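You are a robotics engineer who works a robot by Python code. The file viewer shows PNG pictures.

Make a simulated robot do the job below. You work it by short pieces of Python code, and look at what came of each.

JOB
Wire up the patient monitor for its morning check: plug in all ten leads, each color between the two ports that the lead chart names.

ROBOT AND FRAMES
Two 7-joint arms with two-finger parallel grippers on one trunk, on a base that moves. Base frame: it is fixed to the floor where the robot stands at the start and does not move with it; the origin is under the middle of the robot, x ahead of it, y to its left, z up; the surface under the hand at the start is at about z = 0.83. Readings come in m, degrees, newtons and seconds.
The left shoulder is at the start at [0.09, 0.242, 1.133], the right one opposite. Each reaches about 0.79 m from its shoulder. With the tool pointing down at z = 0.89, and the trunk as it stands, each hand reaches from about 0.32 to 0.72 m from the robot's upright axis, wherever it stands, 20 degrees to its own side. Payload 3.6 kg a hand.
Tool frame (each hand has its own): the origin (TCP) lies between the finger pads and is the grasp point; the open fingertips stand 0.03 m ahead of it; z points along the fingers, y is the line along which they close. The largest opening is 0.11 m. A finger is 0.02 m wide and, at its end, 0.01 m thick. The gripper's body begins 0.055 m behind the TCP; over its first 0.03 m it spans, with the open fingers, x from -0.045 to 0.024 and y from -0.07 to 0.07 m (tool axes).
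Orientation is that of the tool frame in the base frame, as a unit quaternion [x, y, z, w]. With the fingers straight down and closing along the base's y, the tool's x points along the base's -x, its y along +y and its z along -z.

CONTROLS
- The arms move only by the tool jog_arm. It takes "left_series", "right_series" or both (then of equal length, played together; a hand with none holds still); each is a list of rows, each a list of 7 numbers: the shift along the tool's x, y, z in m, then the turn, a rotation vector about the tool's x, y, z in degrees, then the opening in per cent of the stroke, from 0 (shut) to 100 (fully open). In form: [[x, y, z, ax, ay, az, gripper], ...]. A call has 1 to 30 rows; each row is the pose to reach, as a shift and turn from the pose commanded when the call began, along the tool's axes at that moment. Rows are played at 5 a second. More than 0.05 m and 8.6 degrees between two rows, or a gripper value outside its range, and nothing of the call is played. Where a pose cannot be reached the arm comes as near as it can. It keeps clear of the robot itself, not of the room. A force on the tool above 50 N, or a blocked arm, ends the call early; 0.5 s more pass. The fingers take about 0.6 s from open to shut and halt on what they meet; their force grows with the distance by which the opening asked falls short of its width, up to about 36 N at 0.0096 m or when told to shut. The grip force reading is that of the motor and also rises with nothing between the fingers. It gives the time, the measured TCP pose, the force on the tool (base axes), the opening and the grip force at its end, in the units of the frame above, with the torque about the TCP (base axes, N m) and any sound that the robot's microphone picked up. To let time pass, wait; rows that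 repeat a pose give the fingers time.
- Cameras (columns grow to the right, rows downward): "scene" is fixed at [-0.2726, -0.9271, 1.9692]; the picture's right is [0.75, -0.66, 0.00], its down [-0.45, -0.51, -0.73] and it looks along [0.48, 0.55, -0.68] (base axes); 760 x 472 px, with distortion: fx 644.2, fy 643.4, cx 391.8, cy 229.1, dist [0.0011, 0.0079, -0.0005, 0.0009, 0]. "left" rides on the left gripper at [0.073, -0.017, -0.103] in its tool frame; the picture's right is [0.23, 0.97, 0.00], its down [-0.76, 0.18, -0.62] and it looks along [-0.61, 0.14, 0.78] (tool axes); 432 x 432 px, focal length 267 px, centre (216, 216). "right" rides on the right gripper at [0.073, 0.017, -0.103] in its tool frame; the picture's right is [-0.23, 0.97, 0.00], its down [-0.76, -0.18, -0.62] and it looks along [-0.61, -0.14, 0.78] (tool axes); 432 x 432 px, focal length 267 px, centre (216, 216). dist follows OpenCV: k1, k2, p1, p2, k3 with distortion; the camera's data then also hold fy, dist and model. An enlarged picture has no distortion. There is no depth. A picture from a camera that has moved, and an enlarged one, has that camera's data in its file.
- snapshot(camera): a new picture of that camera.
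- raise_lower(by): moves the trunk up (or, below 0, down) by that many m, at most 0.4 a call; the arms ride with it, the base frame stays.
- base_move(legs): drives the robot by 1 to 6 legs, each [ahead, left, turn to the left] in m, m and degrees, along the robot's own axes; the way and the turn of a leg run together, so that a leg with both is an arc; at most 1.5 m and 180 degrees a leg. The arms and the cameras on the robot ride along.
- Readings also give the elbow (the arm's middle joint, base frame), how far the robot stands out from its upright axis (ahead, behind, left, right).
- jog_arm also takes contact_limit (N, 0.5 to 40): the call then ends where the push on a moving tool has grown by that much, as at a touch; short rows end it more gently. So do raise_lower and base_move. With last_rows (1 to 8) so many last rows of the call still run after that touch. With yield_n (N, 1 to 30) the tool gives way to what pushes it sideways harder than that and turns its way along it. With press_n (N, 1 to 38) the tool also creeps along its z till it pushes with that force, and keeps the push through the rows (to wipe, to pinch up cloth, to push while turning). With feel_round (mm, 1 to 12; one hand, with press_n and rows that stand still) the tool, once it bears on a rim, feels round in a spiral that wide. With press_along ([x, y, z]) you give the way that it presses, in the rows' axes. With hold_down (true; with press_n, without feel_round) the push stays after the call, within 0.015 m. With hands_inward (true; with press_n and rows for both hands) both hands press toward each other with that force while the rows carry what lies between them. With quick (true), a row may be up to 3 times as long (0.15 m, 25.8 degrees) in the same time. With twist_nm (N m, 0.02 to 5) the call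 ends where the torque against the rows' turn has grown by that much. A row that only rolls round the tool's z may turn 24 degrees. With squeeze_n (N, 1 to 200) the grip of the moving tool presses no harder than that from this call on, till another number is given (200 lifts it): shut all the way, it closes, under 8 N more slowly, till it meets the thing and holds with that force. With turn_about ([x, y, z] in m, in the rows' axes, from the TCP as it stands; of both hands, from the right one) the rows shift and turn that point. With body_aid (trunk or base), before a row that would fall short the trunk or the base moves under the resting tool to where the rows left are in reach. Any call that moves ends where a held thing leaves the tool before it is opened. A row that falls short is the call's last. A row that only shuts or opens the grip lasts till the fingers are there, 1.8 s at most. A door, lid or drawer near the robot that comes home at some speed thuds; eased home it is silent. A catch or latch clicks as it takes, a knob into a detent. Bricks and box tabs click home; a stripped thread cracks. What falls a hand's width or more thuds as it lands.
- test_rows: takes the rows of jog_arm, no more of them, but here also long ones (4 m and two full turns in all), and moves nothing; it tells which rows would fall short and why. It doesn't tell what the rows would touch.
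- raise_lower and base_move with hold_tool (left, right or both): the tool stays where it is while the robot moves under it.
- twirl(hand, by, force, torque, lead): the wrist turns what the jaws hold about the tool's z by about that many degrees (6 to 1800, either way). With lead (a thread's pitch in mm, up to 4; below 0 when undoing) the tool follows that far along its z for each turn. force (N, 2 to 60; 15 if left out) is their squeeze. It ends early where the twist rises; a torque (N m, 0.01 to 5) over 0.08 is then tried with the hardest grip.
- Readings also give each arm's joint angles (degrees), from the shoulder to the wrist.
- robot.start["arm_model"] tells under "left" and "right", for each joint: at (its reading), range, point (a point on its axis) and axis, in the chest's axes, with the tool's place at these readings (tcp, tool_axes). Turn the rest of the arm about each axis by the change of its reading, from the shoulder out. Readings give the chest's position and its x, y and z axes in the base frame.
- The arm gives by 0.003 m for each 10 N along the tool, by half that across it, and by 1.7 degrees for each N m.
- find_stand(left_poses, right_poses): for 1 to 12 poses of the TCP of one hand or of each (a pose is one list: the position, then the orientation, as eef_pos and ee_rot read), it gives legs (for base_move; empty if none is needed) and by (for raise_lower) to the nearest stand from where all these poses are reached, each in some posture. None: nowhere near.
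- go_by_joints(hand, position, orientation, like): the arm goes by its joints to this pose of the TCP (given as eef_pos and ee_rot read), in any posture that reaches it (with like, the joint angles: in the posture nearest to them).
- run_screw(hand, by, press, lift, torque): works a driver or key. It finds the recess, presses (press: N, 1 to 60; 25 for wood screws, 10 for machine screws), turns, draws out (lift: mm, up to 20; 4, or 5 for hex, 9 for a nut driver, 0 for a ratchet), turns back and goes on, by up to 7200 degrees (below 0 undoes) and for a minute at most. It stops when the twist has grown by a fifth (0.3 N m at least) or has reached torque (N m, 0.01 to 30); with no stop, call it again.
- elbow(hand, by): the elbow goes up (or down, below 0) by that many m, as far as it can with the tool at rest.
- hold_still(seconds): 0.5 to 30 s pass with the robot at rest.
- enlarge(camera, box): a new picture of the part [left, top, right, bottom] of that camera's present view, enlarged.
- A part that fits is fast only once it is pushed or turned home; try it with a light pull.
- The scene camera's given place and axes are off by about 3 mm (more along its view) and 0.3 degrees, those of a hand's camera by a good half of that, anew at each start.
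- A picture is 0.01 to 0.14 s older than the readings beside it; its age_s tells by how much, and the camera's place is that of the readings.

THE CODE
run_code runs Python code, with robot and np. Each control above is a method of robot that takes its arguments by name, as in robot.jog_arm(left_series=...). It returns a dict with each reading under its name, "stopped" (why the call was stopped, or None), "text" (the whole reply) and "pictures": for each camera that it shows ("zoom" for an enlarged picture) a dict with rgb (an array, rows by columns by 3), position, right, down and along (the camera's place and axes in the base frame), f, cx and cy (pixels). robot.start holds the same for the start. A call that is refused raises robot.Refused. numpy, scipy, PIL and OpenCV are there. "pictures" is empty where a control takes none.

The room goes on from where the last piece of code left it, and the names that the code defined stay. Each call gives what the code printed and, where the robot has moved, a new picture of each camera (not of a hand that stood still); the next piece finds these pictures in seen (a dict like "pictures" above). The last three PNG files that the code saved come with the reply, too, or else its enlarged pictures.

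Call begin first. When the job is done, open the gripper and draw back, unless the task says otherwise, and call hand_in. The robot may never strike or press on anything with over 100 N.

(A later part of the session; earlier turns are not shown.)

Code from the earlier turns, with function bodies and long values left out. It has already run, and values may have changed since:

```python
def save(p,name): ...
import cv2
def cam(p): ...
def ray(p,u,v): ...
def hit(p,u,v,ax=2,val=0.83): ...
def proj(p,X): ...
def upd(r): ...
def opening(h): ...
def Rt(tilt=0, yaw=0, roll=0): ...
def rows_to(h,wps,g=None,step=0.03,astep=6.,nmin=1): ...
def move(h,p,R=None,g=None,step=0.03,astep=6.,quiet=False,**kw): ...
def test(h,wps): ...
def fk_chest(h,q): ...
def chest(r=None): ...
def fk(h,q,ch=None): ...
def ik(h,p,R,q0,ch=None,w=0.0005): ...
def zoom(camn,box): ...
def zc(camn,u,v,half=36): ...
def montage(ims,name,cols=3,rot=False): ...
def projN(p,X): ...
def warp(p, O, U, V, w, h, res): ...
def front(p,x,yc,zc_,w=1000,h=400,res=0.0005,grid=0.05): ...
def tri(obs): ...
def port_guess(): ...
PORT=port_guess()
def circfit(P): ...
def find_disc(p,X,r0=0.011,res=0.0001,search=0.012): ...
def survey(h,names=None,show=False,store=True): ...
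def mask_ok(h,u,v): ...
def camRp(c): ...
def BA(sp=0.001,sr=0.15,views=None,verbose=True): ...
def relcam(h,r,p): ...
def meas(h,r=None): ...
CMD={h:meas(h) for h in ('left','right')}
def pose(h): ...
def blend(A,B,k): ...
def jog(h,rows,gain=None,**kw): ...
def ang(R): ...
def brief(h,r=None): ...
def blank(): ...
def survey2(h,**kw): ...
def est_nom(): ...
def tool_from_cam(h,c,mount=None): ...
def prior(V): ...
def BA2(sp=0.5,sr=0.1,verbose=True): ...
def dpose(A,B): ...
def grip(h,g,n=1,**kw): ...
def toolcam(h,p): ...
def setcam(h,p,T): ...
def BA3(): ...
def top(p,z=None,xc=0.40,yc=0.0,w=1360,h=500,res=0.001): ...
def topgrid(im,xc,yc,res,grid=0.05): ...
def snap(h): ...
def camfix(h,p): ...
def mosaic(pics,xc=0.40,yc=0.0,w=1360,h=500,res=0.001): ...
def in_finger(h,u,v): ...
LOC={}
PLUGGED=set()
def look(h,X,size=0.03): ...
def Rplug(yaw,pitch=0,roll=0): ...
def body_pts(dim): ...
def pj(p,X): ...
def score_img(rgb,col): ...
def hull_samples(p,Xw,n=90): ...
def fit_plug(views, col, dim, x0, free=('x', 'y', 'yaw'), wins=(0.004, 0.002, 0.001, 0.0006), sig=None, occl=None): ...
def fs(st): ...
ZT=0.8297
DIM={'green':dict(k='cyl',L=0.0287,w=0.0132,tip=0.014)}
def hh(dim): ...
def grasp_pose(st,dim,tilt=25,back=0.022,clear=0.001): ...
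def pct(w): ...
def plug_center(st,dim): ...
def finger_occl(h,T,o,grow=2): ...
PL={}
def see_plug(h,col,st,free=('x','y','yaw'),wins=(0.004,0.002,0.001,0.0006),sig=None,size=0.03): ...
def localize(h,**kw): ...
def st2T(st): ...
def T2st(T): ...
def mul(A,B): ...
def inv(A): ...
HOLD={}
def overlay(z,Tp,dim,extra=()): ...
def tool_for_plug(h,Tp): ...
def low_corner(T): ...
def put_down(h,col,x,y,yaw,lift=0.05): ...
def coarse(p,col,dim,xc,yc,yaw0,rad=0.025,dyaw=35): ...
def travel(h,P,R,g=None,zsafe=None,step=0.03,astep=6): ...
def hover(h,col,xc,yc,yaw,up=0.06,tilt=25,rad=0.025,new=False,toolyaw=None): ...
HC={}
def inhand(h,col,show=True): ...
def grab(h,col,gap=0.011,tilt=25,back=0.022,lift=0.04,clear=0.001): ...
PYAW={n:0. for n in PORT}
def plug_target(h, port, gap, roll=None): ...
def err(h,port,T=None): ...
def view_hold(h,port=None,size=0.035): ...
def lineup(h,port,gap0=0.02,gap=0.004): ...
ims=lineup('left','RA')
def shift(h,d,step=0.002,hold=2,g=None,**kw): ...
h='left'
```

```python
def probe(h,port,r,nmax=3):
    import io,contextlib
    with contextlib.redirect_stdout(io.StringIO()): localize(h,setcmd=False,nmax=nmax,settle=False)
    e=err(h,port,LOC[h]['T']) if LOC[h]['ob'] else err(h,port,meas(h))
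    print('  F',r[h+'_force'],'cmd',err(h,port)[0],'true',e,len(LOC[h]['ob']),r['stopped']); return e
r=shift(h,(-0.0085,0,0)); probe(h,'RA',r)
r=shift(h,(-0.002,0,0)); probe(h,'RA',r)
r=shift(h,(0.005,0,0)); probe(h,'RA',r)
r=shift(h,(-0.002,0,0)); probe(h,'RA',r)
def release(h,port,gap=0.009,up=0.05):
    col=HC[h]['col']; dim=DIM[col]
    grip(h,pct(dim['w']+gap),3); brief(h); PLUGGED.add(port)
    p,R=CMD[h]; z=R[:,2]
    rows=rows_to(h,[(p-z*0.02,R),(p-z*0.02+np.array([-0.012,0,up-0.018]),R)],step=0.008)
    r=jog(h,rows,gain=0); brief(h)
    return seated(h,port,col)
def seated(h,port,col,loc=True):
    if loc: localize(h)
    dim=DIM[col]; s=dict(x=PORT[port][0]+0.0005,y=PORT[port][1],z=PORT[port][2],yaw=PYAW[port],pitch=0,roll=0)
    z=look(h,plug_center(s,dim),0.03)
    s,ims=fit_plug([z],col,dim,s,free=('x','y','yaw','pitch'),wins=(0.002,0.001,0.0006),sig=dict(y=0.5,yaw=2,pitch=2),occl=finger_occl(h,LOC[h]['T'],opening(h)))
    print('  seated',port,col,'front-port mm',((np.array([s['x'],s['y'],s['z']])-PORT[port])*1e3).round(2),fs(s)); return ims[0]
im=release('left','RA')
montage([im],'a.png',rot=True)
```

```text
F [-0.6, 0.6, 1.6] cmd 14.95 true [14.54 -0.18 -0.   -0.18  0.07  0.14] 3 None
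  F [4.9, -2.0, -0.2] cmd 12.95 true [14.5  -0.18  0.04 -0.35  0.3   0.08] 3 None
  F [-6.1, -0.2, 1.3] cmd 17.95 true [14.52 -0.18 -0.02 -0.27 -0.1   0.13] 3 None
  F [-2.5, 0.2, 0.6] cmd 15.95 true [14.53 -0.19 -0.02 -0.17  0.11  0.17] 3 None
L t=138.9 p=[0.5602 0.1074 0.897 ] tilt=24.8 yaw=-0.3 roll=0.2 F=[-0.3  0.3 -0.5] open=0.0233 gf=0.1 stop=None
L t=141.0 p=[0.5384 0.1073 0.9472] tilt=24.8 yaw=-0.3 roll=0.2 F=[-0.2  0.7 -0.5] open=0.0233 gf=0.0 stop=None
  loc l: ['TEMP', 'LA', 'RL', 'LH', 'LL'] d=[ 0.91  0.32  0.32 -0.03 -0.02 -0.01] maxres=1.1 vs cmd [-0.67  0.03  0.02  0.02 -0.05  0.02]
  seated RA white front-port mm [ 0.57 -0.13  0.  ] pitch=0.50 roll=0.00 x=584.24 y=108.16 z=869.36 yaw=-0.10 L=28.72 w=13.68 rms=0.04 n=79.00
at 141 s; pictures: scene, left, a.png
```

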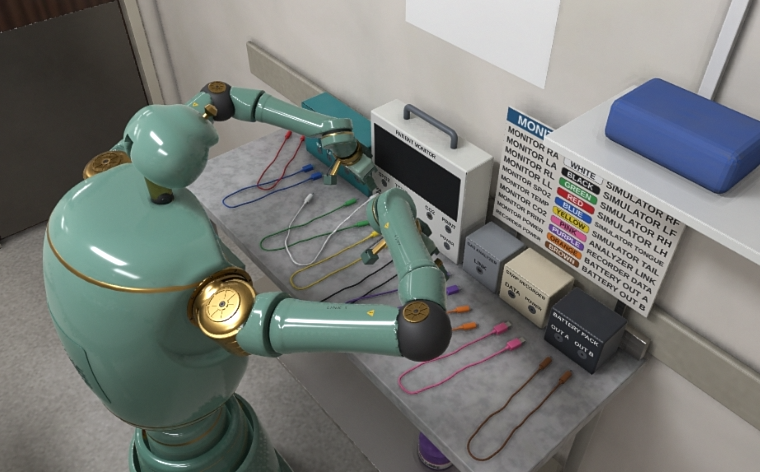

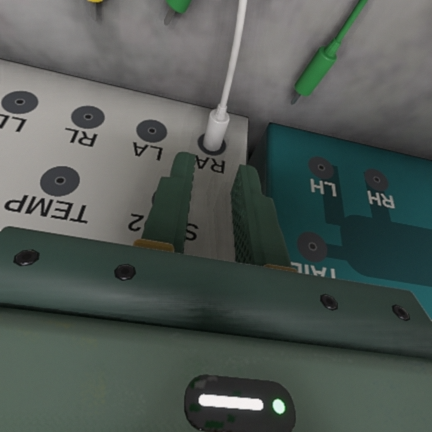

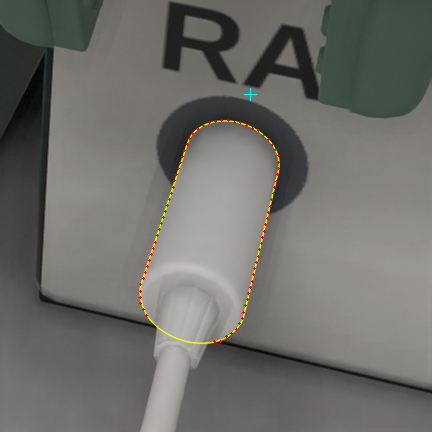

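```python
def base(dy,dx=0,turn=0):
    r=upd(robot.base_move(legs=[[float(dx),float(dy),float(turn)]])); upd(robot.hold_still(seconds=0.5))
    for hh_ in ('left','right'): CMD[hh_]=meas(hh_)
    print('base',r['robot x, y, heading'],r['stopped'])
def overview(h,y,x=0.44,z=1.04,tilt=8,yaw=0,w=0.6,name='o.png',go=True):
    if go: travel(h,(x,y,z),Rt(tilt,yaw),g=100)
    p=camfix(h,snap(h)); zs=[setcam(h,zoom(h,b),blend(tool_from_cam(h,p),meas(h),0.5)) for b in ([0,0,240,240],[192,0,432,240])]
    res=0.0006; W=int(w/res); H=int(0.42/res); im=top(p,None,0.43,y,W,H,res)
    for q in zs:
        t=top(q,None,0.43,y,W,H,res); m=cv2.erode((t.sum(2)>0).astype(np.uint8),np.ones((3,3)))>0; im[m]=t[m]
    save(dict(rgb=topgrid((255*(im/255.)**0.75).astype(np.uint8),0.43,y,res)),name); return p
travel('left',(0.45,0.2,1.04),Rt(15))
base(0.15)
p=overview('left',0.36,x=0.45)
```

```text
L t=143.1 p=[0.449  0.1989 1.0392] tilt=15.1 yaw=0.1 roll=-0.1 F=[-0.1  0.5  0.4] open=0.0233 gf=0.1 stop=None
base [-0.1021, 0.1495, -0.0] None
L t=146.3 p=[0.4505 0.3591 1.04  ] tilt=7.8 yaw=-0.0 roll=0.0 F=[0.3 0.9 0.5] open=0.1095 gf=0.2 stop=None
at 146 s; pictures: scene, right, left, o.png
```

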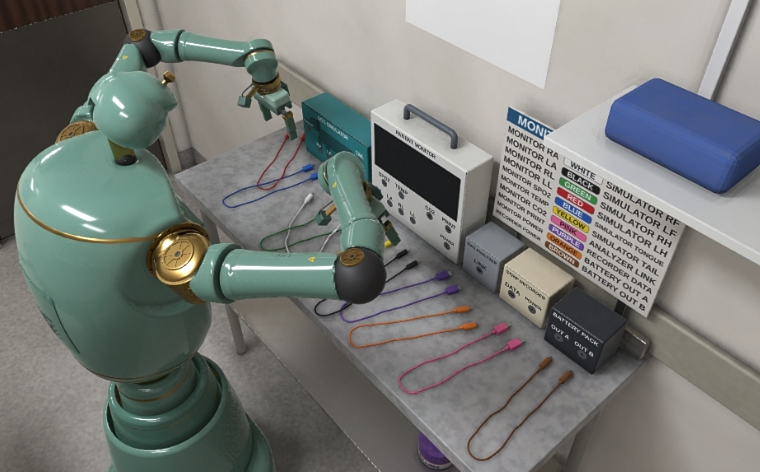

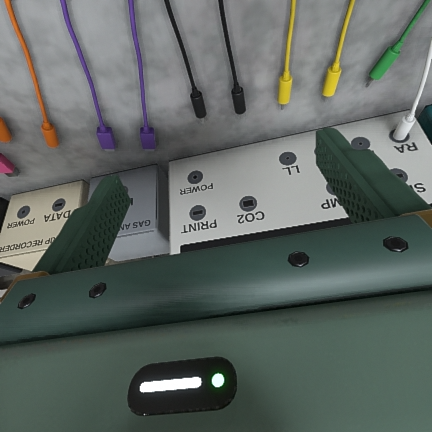

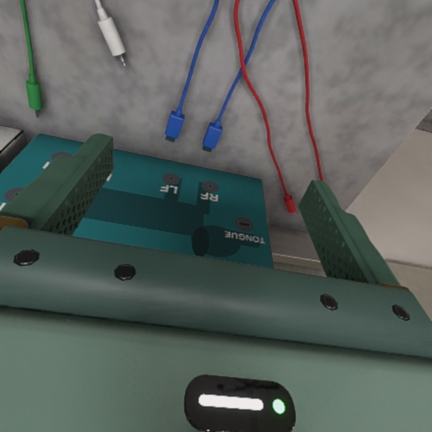

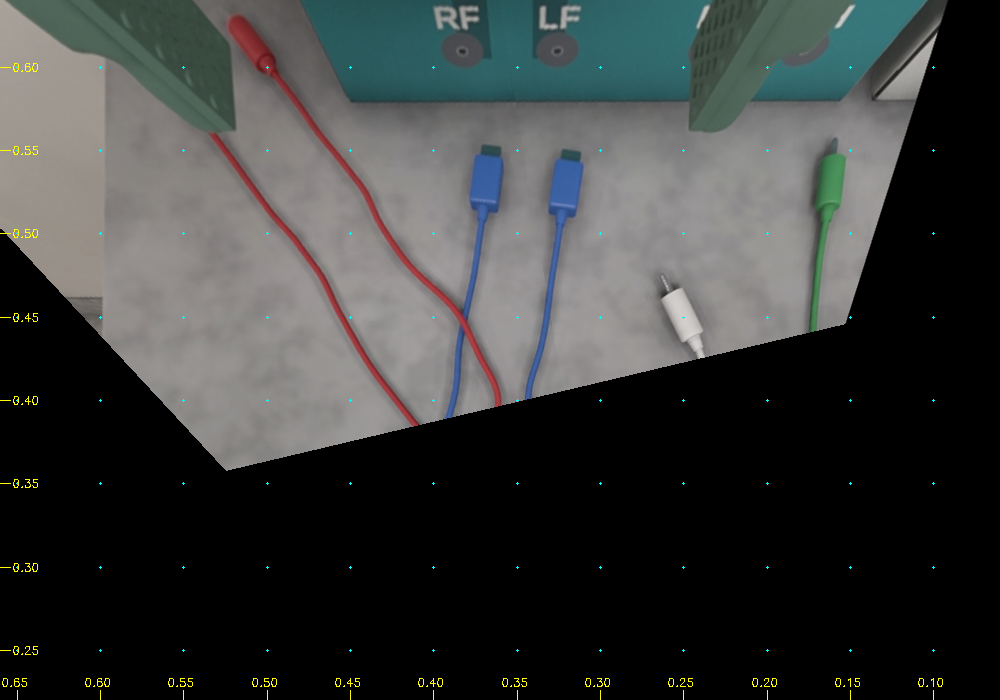

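```python
DIM['blue']=dict(k='box',L=0.03,w=0.017,h=0.011,tip=0.012)
h='left'; col='blue'; dim=DIM[col]
s,im=hover(h,col,0.528,0.368,-6,toolyaw=35,up=0.05,rad=0.012); z1=look(h,plug_center(s,dim)+[0.005,0,0],0.032)
s,im=hover(h,col,0.528,0.368,-6,up=0.05,rad=0.012); z2=look(h,plug_center(s,dim)+[0.005,0,0],0.032)
s2,ims=fit_plug([z1,z2],col,dim,{k:s[k] for k in ('x','y','z','yaw')},free=('x','y','z','yaw','pitch','roll','L','w','h'),wins=(0.003,0.002,0.002,0.001,0.0006),sig=dict(pitch=2,roll=2))
print(fs(s2)); montage(ims,'a.png',rot=True)
```

```text
L t=148.2 p=[0.5219 0.3511 0.9122] tilt=25.2 yaw=34.9 roll=0.2 F=[ 0.3 -0.7  0.4] open=0.0304 gf=0.1 stop=None
  loc l: ['LF', 'RF'] d=[ 0.51  0.54  0.47  0.02 -0.02  0.01] maxres=0.8 vs cmd [ 0.58 -0.31  0.55 -0.   -0.08 -0.02]
  plug blue pitch=0.00 roll=0.00 x=546.71 y=368.05 z=835.20 yaw=-7.13 L=30.00 w=17.00 h=11.00 rms=0.13 n=38.00
L t=150.6 p=[0.5185 0.3697 0.9115] tilt=25.1 yaw=-6.1 roll=-0.2 F=[ 0.6 -0.3 -0.2] open=0.0304 gf=0.1 stop=None
  loc l: ['RF', 'RH'] d=[ 0.12  1.3   0.78 -0.02 -0.02  0.04] maxres=1.0 vs cmd [ 0.61  1.36 -0.2  -0.12 -0.18 -0.05]
  plug blue pitch=0.00 roll=0.00 x=547.24 y=367.22 z=835.20 yaw=-7.26 L=30.00 w=17.00 h=11.00 rms=0.11 n=41.00
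pitch=-0.25 roll=0.29 x=545.90 y=367.55 z=835.42 yaw=-7.31 L=27.73 w=16.12 h=12.96 rms=0.05 n=142.00
at 151 s; pictures: scene, left, a.png
```

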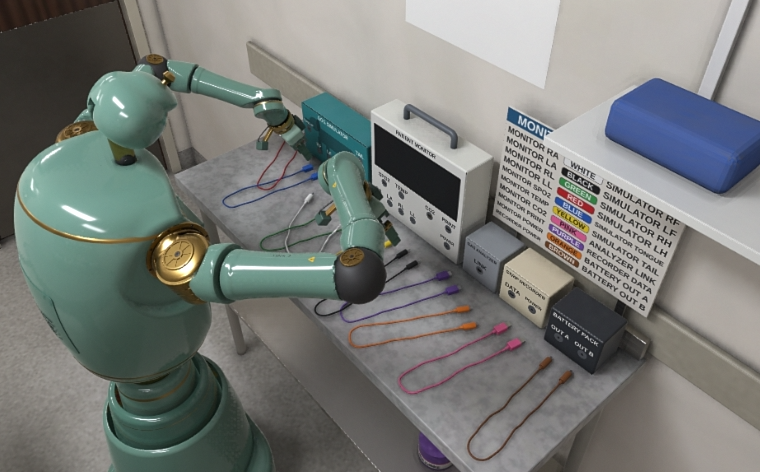

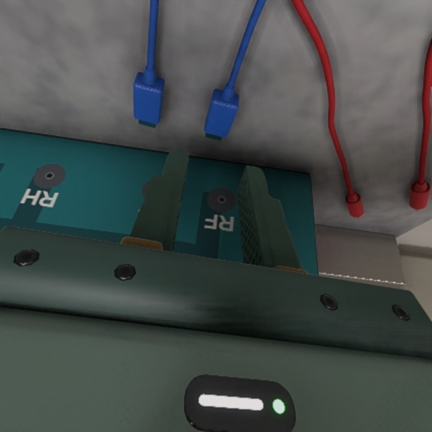

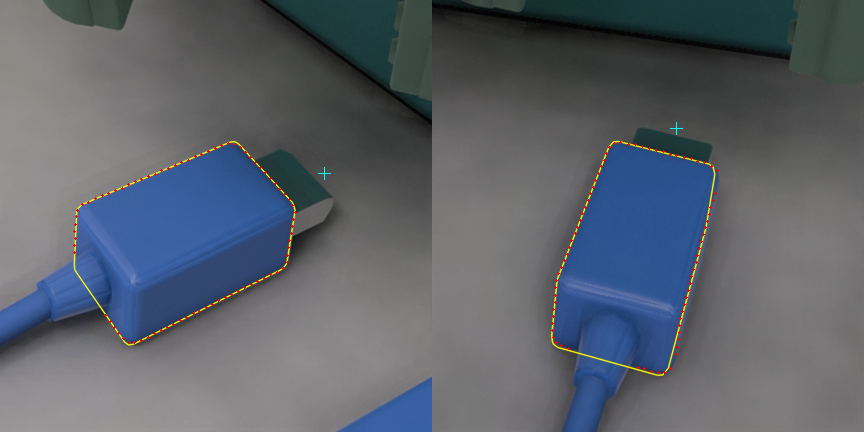

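```python
dim.update(L=0.0278,w=0.0165,h=0.0127,tip=0.0095)
s.update(z=ZT+dim['h']/2); s,im,_=see_plug(h,col,s); PL[h]=s
Rp=Rplug(s2['yaw']); O=np.array([s2['x'],s2['y'],s2['z']+0.0022])
w_=[warp(z,O,-Rp[:,1],-Rp[:,0],400,400,0.0001) for z in (z1,z2)]
for a in w_:
    for k in range(-20,21,5): cv2.line(a,(200+k*10,0),(200+k*10,10),(255,255,0)); cv2.line(a,(0,200+k*10),(10,200+k*10),(255,255,0))
montage([(255*(a/255.)**0.6) for a in w_],'b.png')
ims=grab(h,col,gap=0.012,back=0.0215)
montage([im]+ims,'a.png',rot=True)
```

```text
plug blue pitch=0.00 roll=0.00 x=545.56 y=367.28 z=836.05 yaw=-7.39 L=27.80 w=16.50 h=12.70 rms=0.09 n=57.00
L t=153.6 p=[0.5198 0.3701 0.8607] tilt=25.0 yaw=-7.1 roll=0.2 F=[ 0.6 -0.6  0.1] open=0.0285 gf=0.1 stop=None
  loc l: [] d=[0. 0. 0. 0. 0. 0.] maxres=0.0 vs cmd [-0.57 -1.24 -1.07  0.14  0.07  0.19]
  plug blue pitch=0.00 roll=0.00 x=546.58 y=367.32 z=836.05 yaw=-7.40 L=27.80 w=16.50 h=12.70 rms=0.10 n=53.00
  before shut x=26.12 y=0.17 z=-26.07 yaw=-0.01 pitch=-0.00 roll=-0.00
L t=155.1 p=[0.5194 0.3696 0.8609] tilt=25.0 yaw=-7.1 roll=0.2 F=[1.1 0.3 1.2] open=0.0156 gf=36.7 stop=None
L t=156.5 p=[0.5206 0.3692 0.9025] tilt=25.0 yaw=-7.1 roll=0.2 F=[-0.6 -0.4 -0.2] open=0.0156 gf=35.8 stop=None
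  loc l: ['RH'] d=[ 0.39  0.54 -0.4   0.03  0.    0.03] maxres=0.5 vs cmd [ 0.19  0.07 -0.46  0.1   0.08  0.11]
  in hand pitch=-0.40 roll=0.00 x=26.12 y=0.34 z=-26.19 yaw=0.03 L=27.80 w=16.50 h=12.70 rms=0.06 n=33.00
at 157 s; pictures: scene, left, b.png, a.png
```

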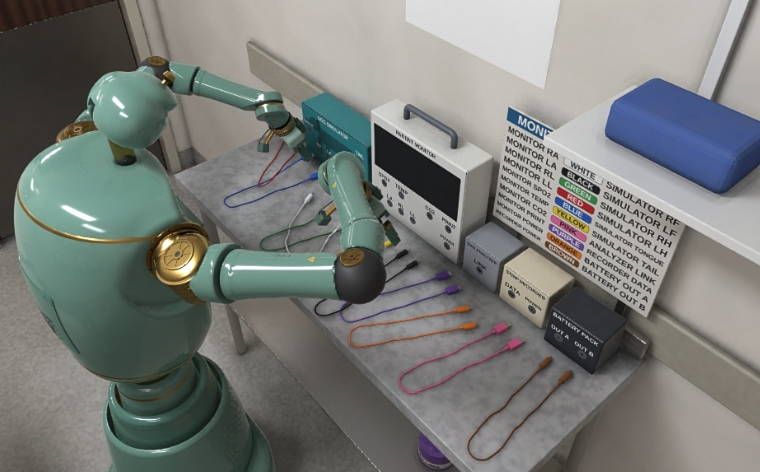

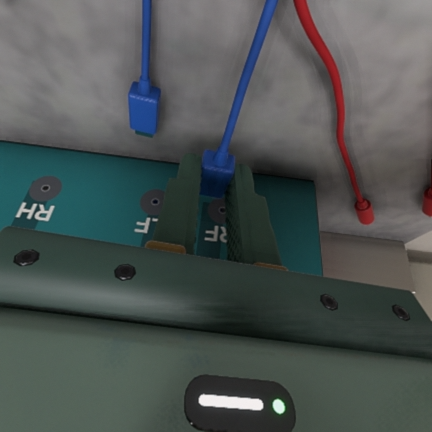

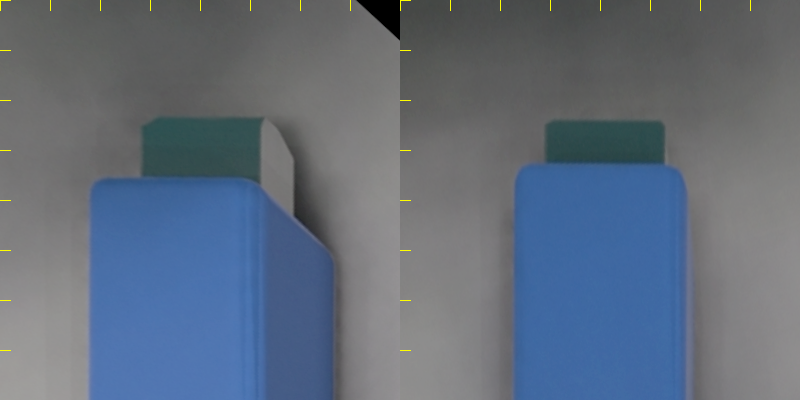

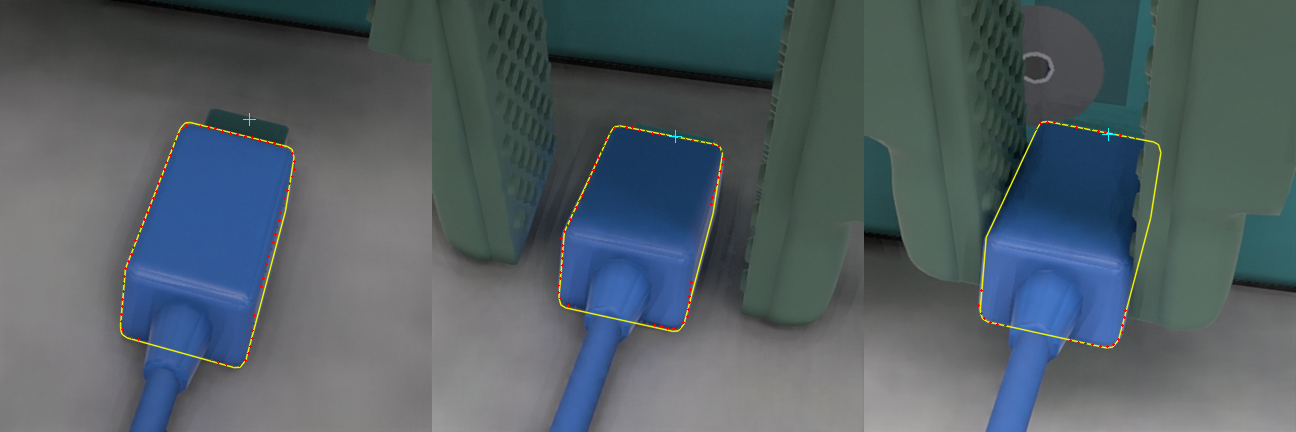

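```python
def lineup(h,port,gap0=0.02,gap=0.004,tol=0.3):
    P,R=tool_for_plug(h,plug_target(h,port,gap0)); travel(h,P,R,step=0.015,astep=4)
    localize(h); im0=inhand(h,HC[h]['col']); print('  err',err(h,port)); im1=view_hold(h,port,0.045)
    P,R=tool_for_plug(h,plug_target(h,port,gap)); move(h,P,R,step=0.006,quiet=True,gain=0); localize(h); e=err(h,port); print('  err',e)
    for it in range(4):
        if np.hypot(e[1],e[2])<tol: break
        shift(h,Rplug(PYAW[port])@np.array([0,-e[1],-e[2]])*0.8e-3,hold=1); localize(h); e=err(h,port); print('  err',e)
    brief(h)
    return [im0,im1,view_hold(h,port)]
ims=lineup('left','TONGUE')
montage(ims,'a.png',rot=True)
```

```text
L t=158.3 p=[0.5275 0.4196 0.9509] tilt=25.3 yaw=-0.1 roll=-0.1 F=[-0.8 -0.1  0.5] open=0.0156 gf=35.9 stop=None
  loc l: ['TONGUE', 'RF', 'LF'] d=[ 0.36  1.95  0.39  0.04 -0.03  0.02] maxres=1.1 vs cmd [-0.18 -0.23 -0.11  0.01  0.08 -0.07]
  in hand pitch=-1.04 roll=0.00 x=26.16 y=0.32 z=-26.23 yaw=0.08 L=27.80 w=16.50 h=12.70 rms=0.01 n=35.00
  err [-20.29  -0.89  -0.27  -0.05  -0.74  -0.01]
  loc l: ['RF', 'LF'] d=[ 0.34  1.24  0.93  0.03 -0.02 -0.02] maxres=0.9 vs cmd [-0.08  0.23  0.14 -0.01  0.12 -0.12]
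  err [-4.13  0.16  0.06 -0.12 -0.12 -0.01]
L t=160.3 p=[0.5426 0.4203 0.9491] tilt=25.9 yaw=-0.2 roll=-0.1 F=[-0.6  0.7  0.2] open=0.0156 gf=36.1 stop=None
at 160 s; pictures: scene, left, a.png
```

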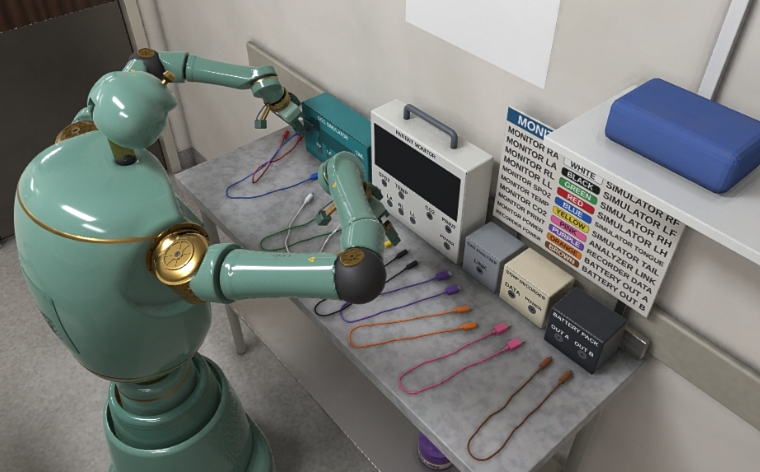

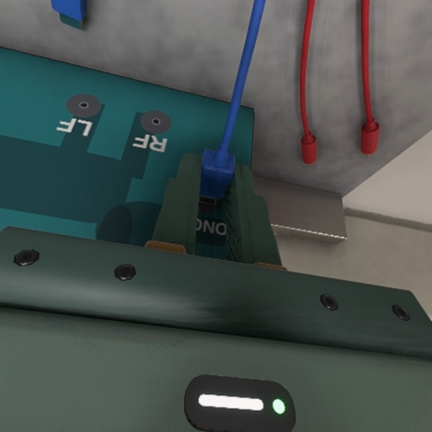

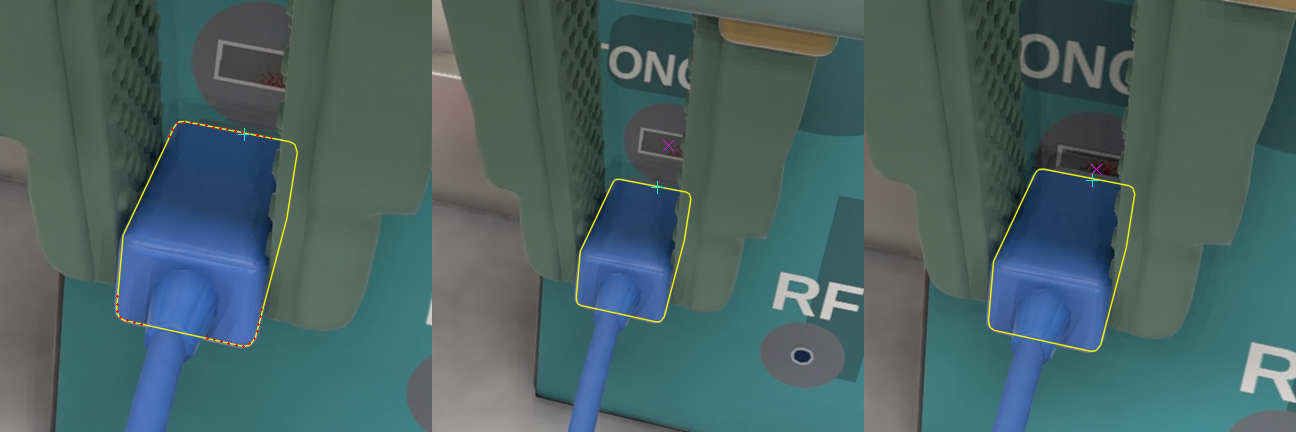

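```python
def push(h,port,fmax=24):
    dim=DIM[HC[h]['col']]; ax=Rplug(PYAW[port])[:,0]; snapped=False; hist=[]
    d0=err(h,port)[0]*1e-3
    r=shift(h,ax*(0.004-d0),contact_limit=7); e=probe(h,port,r)
    F=-np.array(r[h+'_force'])@ax
    if r['stopped'] or (F>4.5 and e[0]<2.8):
        print('RIM?'); shift(h,-ax*0.007); return False
    for k in range(16):
        stp=0.003 if e[0]<dim['tip']*1e3-7 and F<4 else 0.002
        r=shift(h,ax*stp,step=0.0015,contact_limit=14); e=probe(h,port,r); F=-np.array(r[h+'_force'])@ax; hist.append((e[0],F))
        snapped|=('snap' in r['text'] or 'click' in r['text'])
        if r['stopped']: print('stopped'); return False
        if len(hist)>1 and F>12 and abs(hist[-1][0]-hist[-2][0])<0.25 and (snapped or e[0]>dim['tip']*1e3-0.7): break
        if F>fmax: print('force high'); break
    print('depth',e[0],'F',F,'snap',snapped)
    HC[h]['depth']=e[0]
    back=(err(h,port)[0]-e[0]-0.3)*1e-3
    r=shift(h,-ax*back); probe(h,port,r)
    return snapped
def pull_test(h,port):
    ax=Rplug(PYAW[port])[:,0]
    r=shift(h,-ax*0.0016); e=probe(h,port,r); ok=e[0]>HC[h]['depth']-0.35
    r=shift(h,ax*0.0016); probe(h,port,r); print('pull ok',ok); return ok
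ok=push('left','TONGUE')
if ok: ok=pull_test('left','TONGUE')
montage([view_hold(h,'TONGUE')],'a.png',rot=True)
```

```text
F [-4.0, -1.2, -3.3] cmd 4.0 true [ 2.66  0.52 -0.56 -0.04 -0.6   0.  ] 2 None
  F [-6.1, -0.5, -3.0] cmd 6.0 true [ 3.93  0.14 -0.63 -0.06 -0.74  0.04] 2 None
  F [-8.4, -0.9, -3.0] cmd 8.0 true [ 5.06  0.2  -0.86 -0.17 -0.81 -0.08] 2 None
  F [-10.7, -0.2, -1.6] cmd 10.0 true [ 6.14  0.16 -0.91  0.05 -0.85 -0.06] 2 None
  F [-9.6, 0.2, -3.2] cmd 12.0 true [ 8.38  0.09 -0.96  0.1  -0.92 -0.08] 2 None
  > heard: snap
  F [-9.3, -0.1, -3.0] cmd 14.0 true [10.26  0.06 -0.93 -0.   -0.94 -0.08] 2 None
  F [-13.8, -0.6, -1.7] cmd 16.0 true [10.42  0.1  -0.9  -0.03 -1.15 -0.14] 2 None
depth 10.42 F 13.8 snap True
  F [-2.3, 0.1, -2.1] cmd 10.72 true [10.29  0.07 -0.73  0.04 -0.39 -0.05] 2 None
  F [1.0, -0.6, -0.8] cmd 9.12 true [10.3   0.01 -0.69  0.   -0.15 -0.  ] 2 None
  F [-1.1, 0.3, -0.1] cmd 10.72 true [10.35  0.05 -0.77 -0.07 -0.23 -0.09] 2 None
pull ok True
at 170 s; pictures: scene, left, a.png
```

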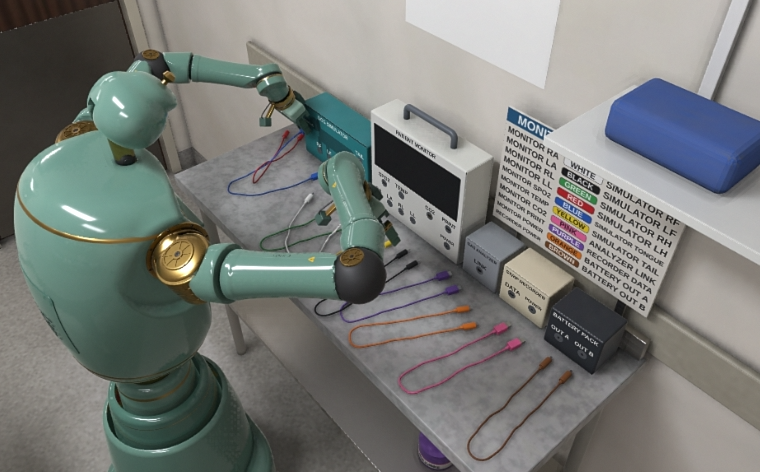

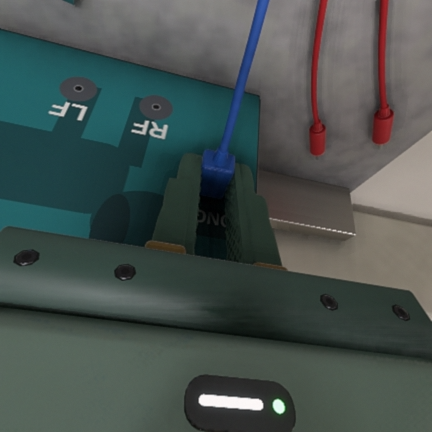

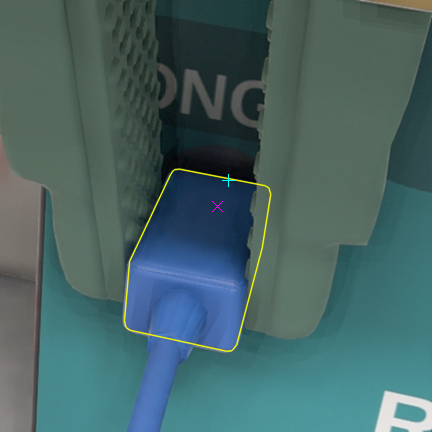

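```python
im=release('left','TONGUE',gap=0.01)
montage([im],'a.png',rot=True)
def overview(h,y,x=0.40,z=1.09,tilt=3,yaw=0,w=0.7,name='o.png',go=True):
    if go: travel(h,(x,y,z),Rt(tilt,yaw),g=100)
    upd(robot.hold_still(seconds=0.5))
    p=snap(h); T=blend(tool_from_cam(h,p),meas(h),0.5); p=setcam(h,p,T); zs=[setcam(h,zoom(h,b),T) for b in ([0,0,250,250],[182,0,432,250])]
    res=0.0007; W=int(w/res); H=int(0.42/res); im=top(p,None,0.42,y,W,H,res)
    for q in zs:
        t=top(q,None,0.42,y,W,H,res); m=cv2.erode((t.sum(2)>0).astype(np.uint8),np.ones((3,3)))>0; im[m]=t[m]
    save(dict(rgb=topgrid((255*(im/255.)**0.75).astype(np.uint8),0.42,y,res)),name); return p
p=overview('left',0.33,x=0.38)
```

```text
L t=171.4 p=[0.5585 0.4205 0.9497] tilt=25.7 yaw=-0.3 roll=-0.2 F=[-0.4  1.5 -0.8] open=0.0268 gf=0.0 stop=None
L t=173.5 p=[0.5384 0.4222 1.0012] tilt=25.9 yaw=-0.2 roll=0.1 F=[-0.4 -0.4 -0.1] open=0.0268 gf=0.1 stop=None
  loc l: ['RF', 'LF', 'TONGUE'] d=[-0.68  0.79  0.21 -0.08  0.    0.07] maxres=1.3 vs cmd [ 0.08  0.6  -0.1  -0.12  0.23  0.05]
  seated TONGUE blue front-port mm [-0.37  0.23  0.  ] pitch=-1.56 roll=0.00 x=583.34 y=422.46 z=924.69 yaw=0.89 L=27.80 w=16.50 h=12.70 rms=0.11 n=65.00
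L t=176.5 p=[0.3794 0.3294 1.0891] tilt=3.4 yaw=-0.0 roll=0.0 F=[-0.2 -0.2 -0.9] open=0.1102 gf=0.1 stop=None
at 177 s; pictures: scene, left, a.png, o.png
```

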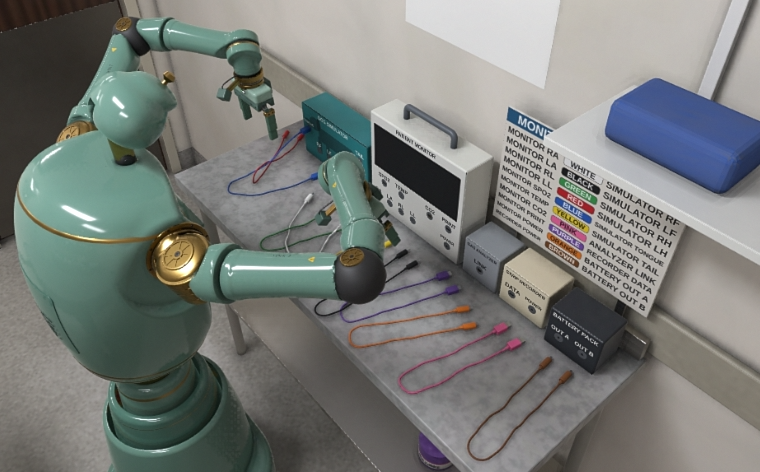

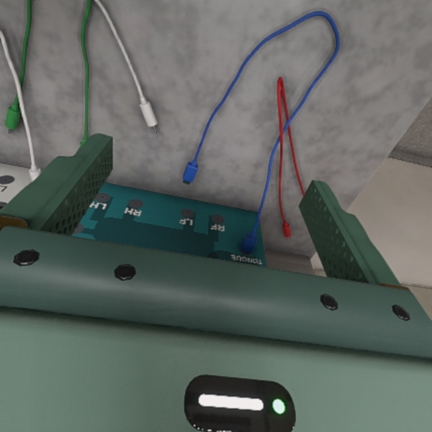

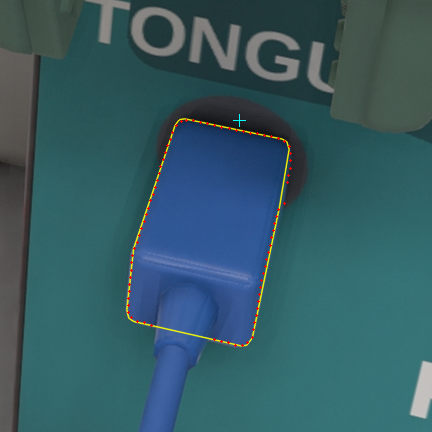

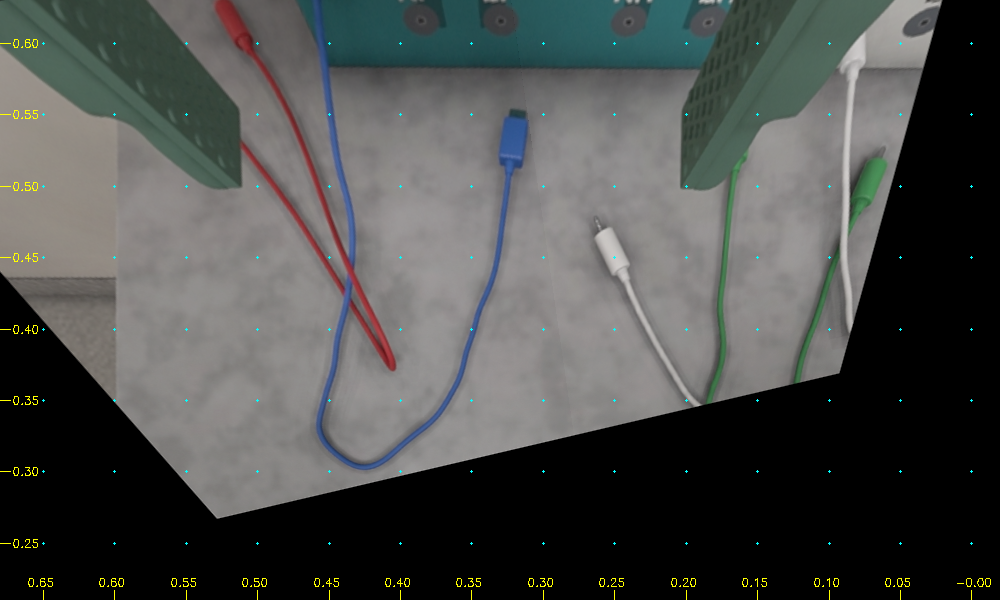

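```python
def inhand(h,col):
    dim=DIM[col]; T=LOC[h]['T']; tilt=HC[h]['tilt']
    Tv=(np.zeros(3),Rt(tilt)); s0=T2st(mul(Tv,HOLD[h])); Tp=mul(T,HOLD[h])
    z=look(h,Tp[0]-Tp[1][:,0]*(dim['L']/2-0.002),0.027); zv=setcam(h,z,Tv)
    s,ims=fit_plug([zv],col,dim,s0,free=('x','y','z','yaw','pitch'),wins=(0.002,0.001,0.0006,0.0004),sig=dict(x=0.4,y=0.5,z=1,yaw=0.4,pitch=0.6),occl=finger_occl(h,Tv,opening(h)+0.001,grow=1))
    print('  in hand',fs(s)); HOLD[h]=mul(inv(Tv),st2T(s)); HC[h]['st']=s
    return ims[0]
s,im=hover('left','white',0.452,0.252,25)
ims=grab('left','white')
montage([im]+ims,'a.png',rot=True)
```

```text
L t=179.0 p=[0.4433 0.2459 0.9213] tilt=25.3 yaw=25.1 roll=0.0 F=[0.3 0.2 0.8] open=0.0270 gf=0.0 stop=None
  loc l: ['LH'] d=[ 0.15  0.07 -0.04  0.   -0.    0.01] maxres=0.5 vs cmd [ 1.82 -1.11 -1.18  0.14 -0.36 -0.03]
  plug white pitch=0.00 roll=0.00 x=466.56 y=259.26 z=836.54 yaw=25.98 L=28.72 w=13.68 rms=0.02 n=81.00
L t=182.0 p=[0.4432 0.2476 0.8623] tilt=25.1 yaw=25.8 roll=-0.1 F=[-1.1  0.5 -0.1] open=0.0248 gf=0.0 stop=None
  loc l: [] d=[0. 0. 0. 0. 0. 0.] maxres=0.0 vs cmd [-1.4  -0.77  0.92 -0.08 -0.08 -0.23]
  plug white pitch=0.00 roll=0.00 x=467.19 y=259.14 z=836.54 yaw=26.08 L=28.72 w=13.68 rms=0.02 n=80.00
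  before shut x=26.13 y=-0.39 z=-25.58 yaw=0.09 pitch=-0.00 roll=0.00
L t=183.4 p=[0.4432 0.2472 0.8628] tilt=25.1 yaw=25.8 roll=-0.1 F=[-0.3  0.3  0. ] open=0.0122 gf=35.8 stop=None
L t=184.6 p=[0.4412 0.248  0.9023] tilt=25.1 yaw=25.8 roll=-0.2 F=[ 0.5  0.3 -0.4] open=0.0122 gf=35.7 stop=None
  loc l: ['LH'] d=[ 0.57  0.18  0.74 -0.01 -0.05  0.02] maxres=0.7 vs cmd [-0.08  0.19  0.27 -0.02 -0.05 -0.09]
  in hand pitch=0.22 roll=0.00 x=26.04 y=0.28 z=-25.88 yaw=0.06 L=28.72 w=13.68 rms=0.06 n=27.00
at 185 s; pictures: scene, left, a.png
```

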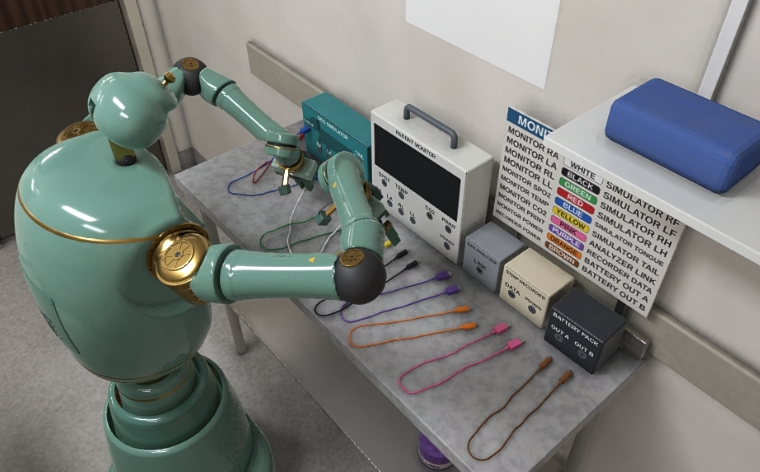

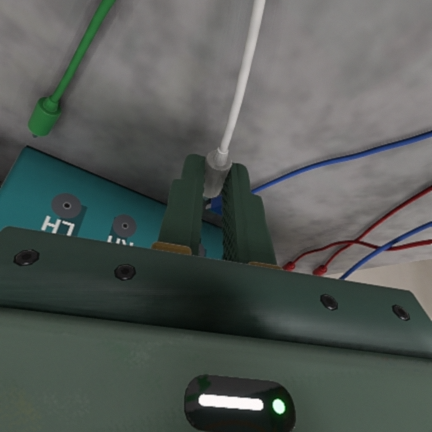

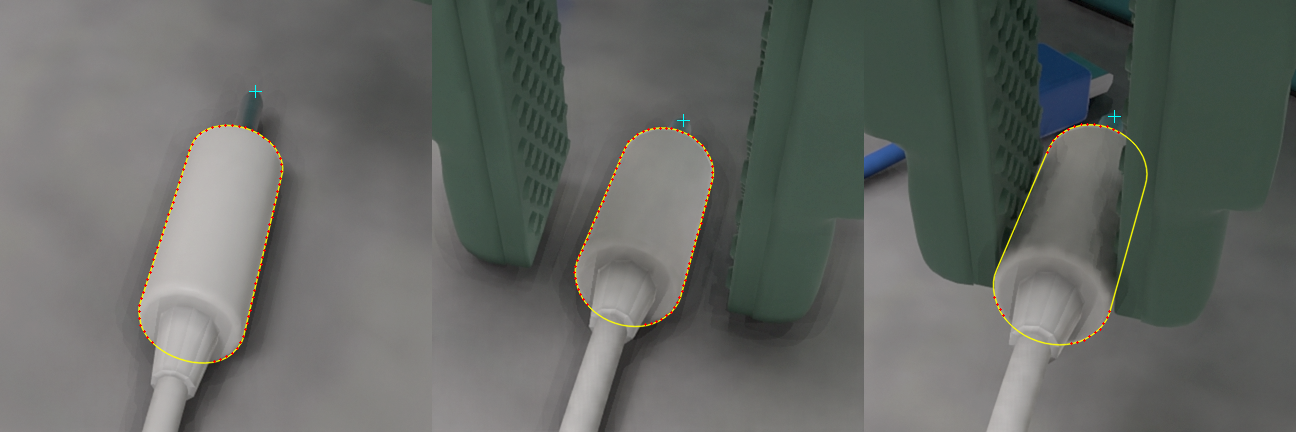

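```python
travel('left',(0.49,0.34,0.902),Rt(25,15),step=0.015,astep=4)
ims=lineup('left','RF')
montage(ims,'a.png',rot=True)
```

```text
L t=187.0 p=[0.4887 0.3401 0.9017] tilt=24.5 yaw=15.2 roll=0.1 F=[0.  1.  0.1] open=0.0122 gf=35.8 stop=None
L t=188.3 p=[0.5224 0.3782 0.8949] tilt=24.7 yaw=0.1 roll=-0.1 F=[ 0.2 -0.4  0.3] open=0.0122 gf=36.1 stop=None
  loc l: ['LF'] d=[ 0.21  1.34 -0.03  0.01 -0.    0.03] maxres=0.2 vs cmd [ 0.12  0.18 -0.44 -0.1   0.06  0.28]
  in hand pitch=0.23 roll=0.00 x=26.02 y=0.27 z=-25.89 yaw=0.11 L=28.72 w=13.68 rms=0.05 n=28.00
  err [-20.28   0.18  -0.63   0.37  -0.07  -0.13]
  loc l: ['LF'] d=[ 0.18  0.53 -0.24  0.01  0.    0.01] maxres=0.4 vs cmd [-0.49 -0.36  0.51 -0.04  0.22 -0.16]
  err [-4.58 -0.49  0.36 -0.16 -0.22 -0.04]
  loc l: ['LF'] d=[ 0.67  0.97 -0.08  0.01 -0.01  0.03] maxres=0.9 vs cmd [ 0.1   0.22 -0.02 -0.01 -0.03  0.06]
  err [-4.48  0.15  0.07 -0.1  -0.19 -0.05]
L t=191.1 p=[0.5381 0.3784 0.8951] tilt=24.5 yaw=-0.2 roll=-0.1 F=[-0.2 -0.2  0.2] open=0.0122 gf=35.9 stop=None
at 191 s; pictures: scene, left, a.png
```

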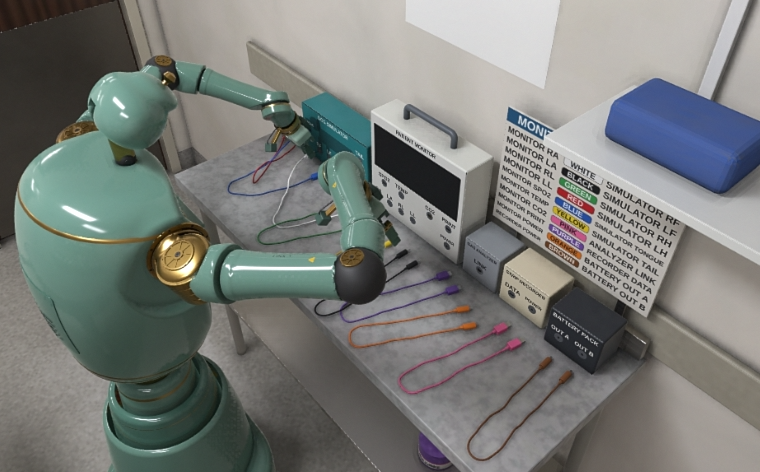

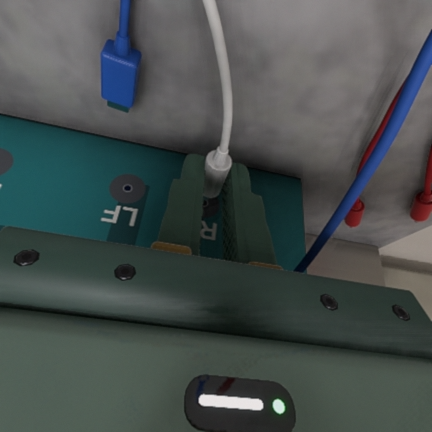

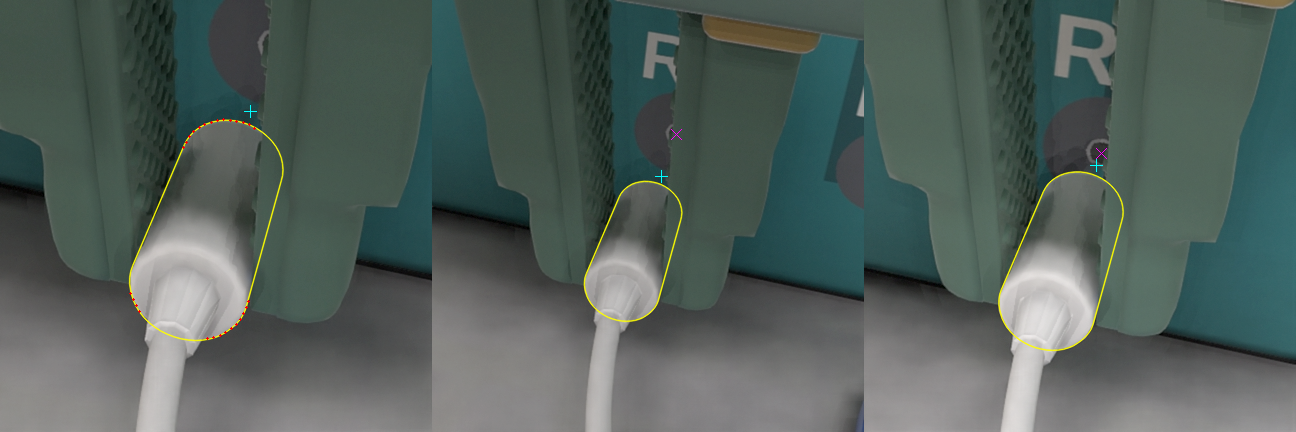

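```python
def pull_test(h,port):
    ax=Rplug(PYAW[port])[:,0]
    r=shift(h,-ax*0.0022); e=probe(h,port,r); ok=e[0]>HC[h]['depth']-0.45
    r=shift(h,ax*0.0022); probe(h,port,r); print('pull ok',ok); return ok
def finish(h,port,gap=0.009,up=0.05):
    ok=push(h,port)
    if ok: ok=pull_test(h,port)
    if ok: im=release(h,port,gap,up)
    else: localize(h,setcmd=False); im=view_hold(h,port)
    montage([im],'a.png',rot=True); return ok
ok=finish('left','RF')
if ok: p=overview('left',0.2,x=0.37)
```

```text
F [-1.8, -0.9, 1.8] cmd 4.0 true [ 3.64 -0.21  0.12 -0.26 -0.18 -0.22] 1 None
  F [-3.3, -2.9, 1.2] cmd 7.0 true [ 4.88 -0.07  0.44 -0.26 -0.26 -0.16] 1 None
  F [-4.0, -2.3, 0.3] cmd 10.0 true [ 8.29 -0.23  0.15 -0.24 -0.22 -0.12] 1 None
  F [-7.0, -0.7, 1.7] cmd 12.0 true [ 9.68 -0.26 -0.   -0.2  -0.5  -0.22] 1 None
  F [-8.9, -2.2, 0.8] cmd 14.0 true [ 9.67 -0.13  0.38 -0.22 -0.64 -0.16] 1 None
  F [-10.0, -2.8, 0.9] cmd 16.0 true [12.35 -0.22  0.16 -0.2  -0.6  -0.15] 1 None
  > heard: snap
  F [-8.5, -1.8, 0.5] cmd 18.0 true [14.54 -0.22  0.11 -0.13 -0.6  -0.09] 1 None
  F [-13.8, -3.0, 2.5] cmd 20.0 true [14.64 -0.2   0.11 -0.25 -0.76 -0.13] 1 None
depth 14.64 F 13.8 snap True
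  F [-2.9, -2.5, -0.5] cmd 14.94 true [14.54 -0.16  0.19 -0.27 -0.4  -0.23] 1 None
  F [3.8, -2.6, -2.2] cmd 12.74 true [14.64 -0.19  0.19 -0.28 -0.01 -0.13] 1 None
  F [-1.1, -4.1, -0.2] cmd 14.94 true [14.58 -0.17  0.16 -0.28 -0.26 -0.24] 1 None
pull ok True
L t=204.0 p=[0.5577 0.3795 0.8957] tilt=24.7 yaw=-0.6 roll=0.1 F=[ 0.  -0.2  0.7] open=0.0220 gf=0.1 stop=None
L t=206.0 p=[0.5375 0.3793 0.9464] tilt=24.8 yaw=-0.6 roll=0.1 F=[-0.3  0.  -0.2] open=0.0220 gf=0.0 stop=None
  loc l: ['LF', 'RH', 'RF'] d=[ 0.55  0.84  0.38 -0.1  -0.02  0.19] maxres=1.5 vs cmd [-0.13  0.36 -0.14  0.06 -0.22 -0.13]
  seated RF white front-port mm [ 0.67 -0.09  0.  ] pitch=-0.11 roll=0.00 x=584.41 y=379.00 z=869.45 yaw=-0.36 L=28.72 w=13.68 rms=0.03 n=80.00
L t=208.9 p=[0.3704 0.1988 1.0905] tilt=3.0 yaw=-0.1 roll=0.3 F=[ 0.4 -0.7 -0.2] open=0.1100 gf=0.1 stop=None
at 209 s; pictures: scene, left, a.png, o.png
```

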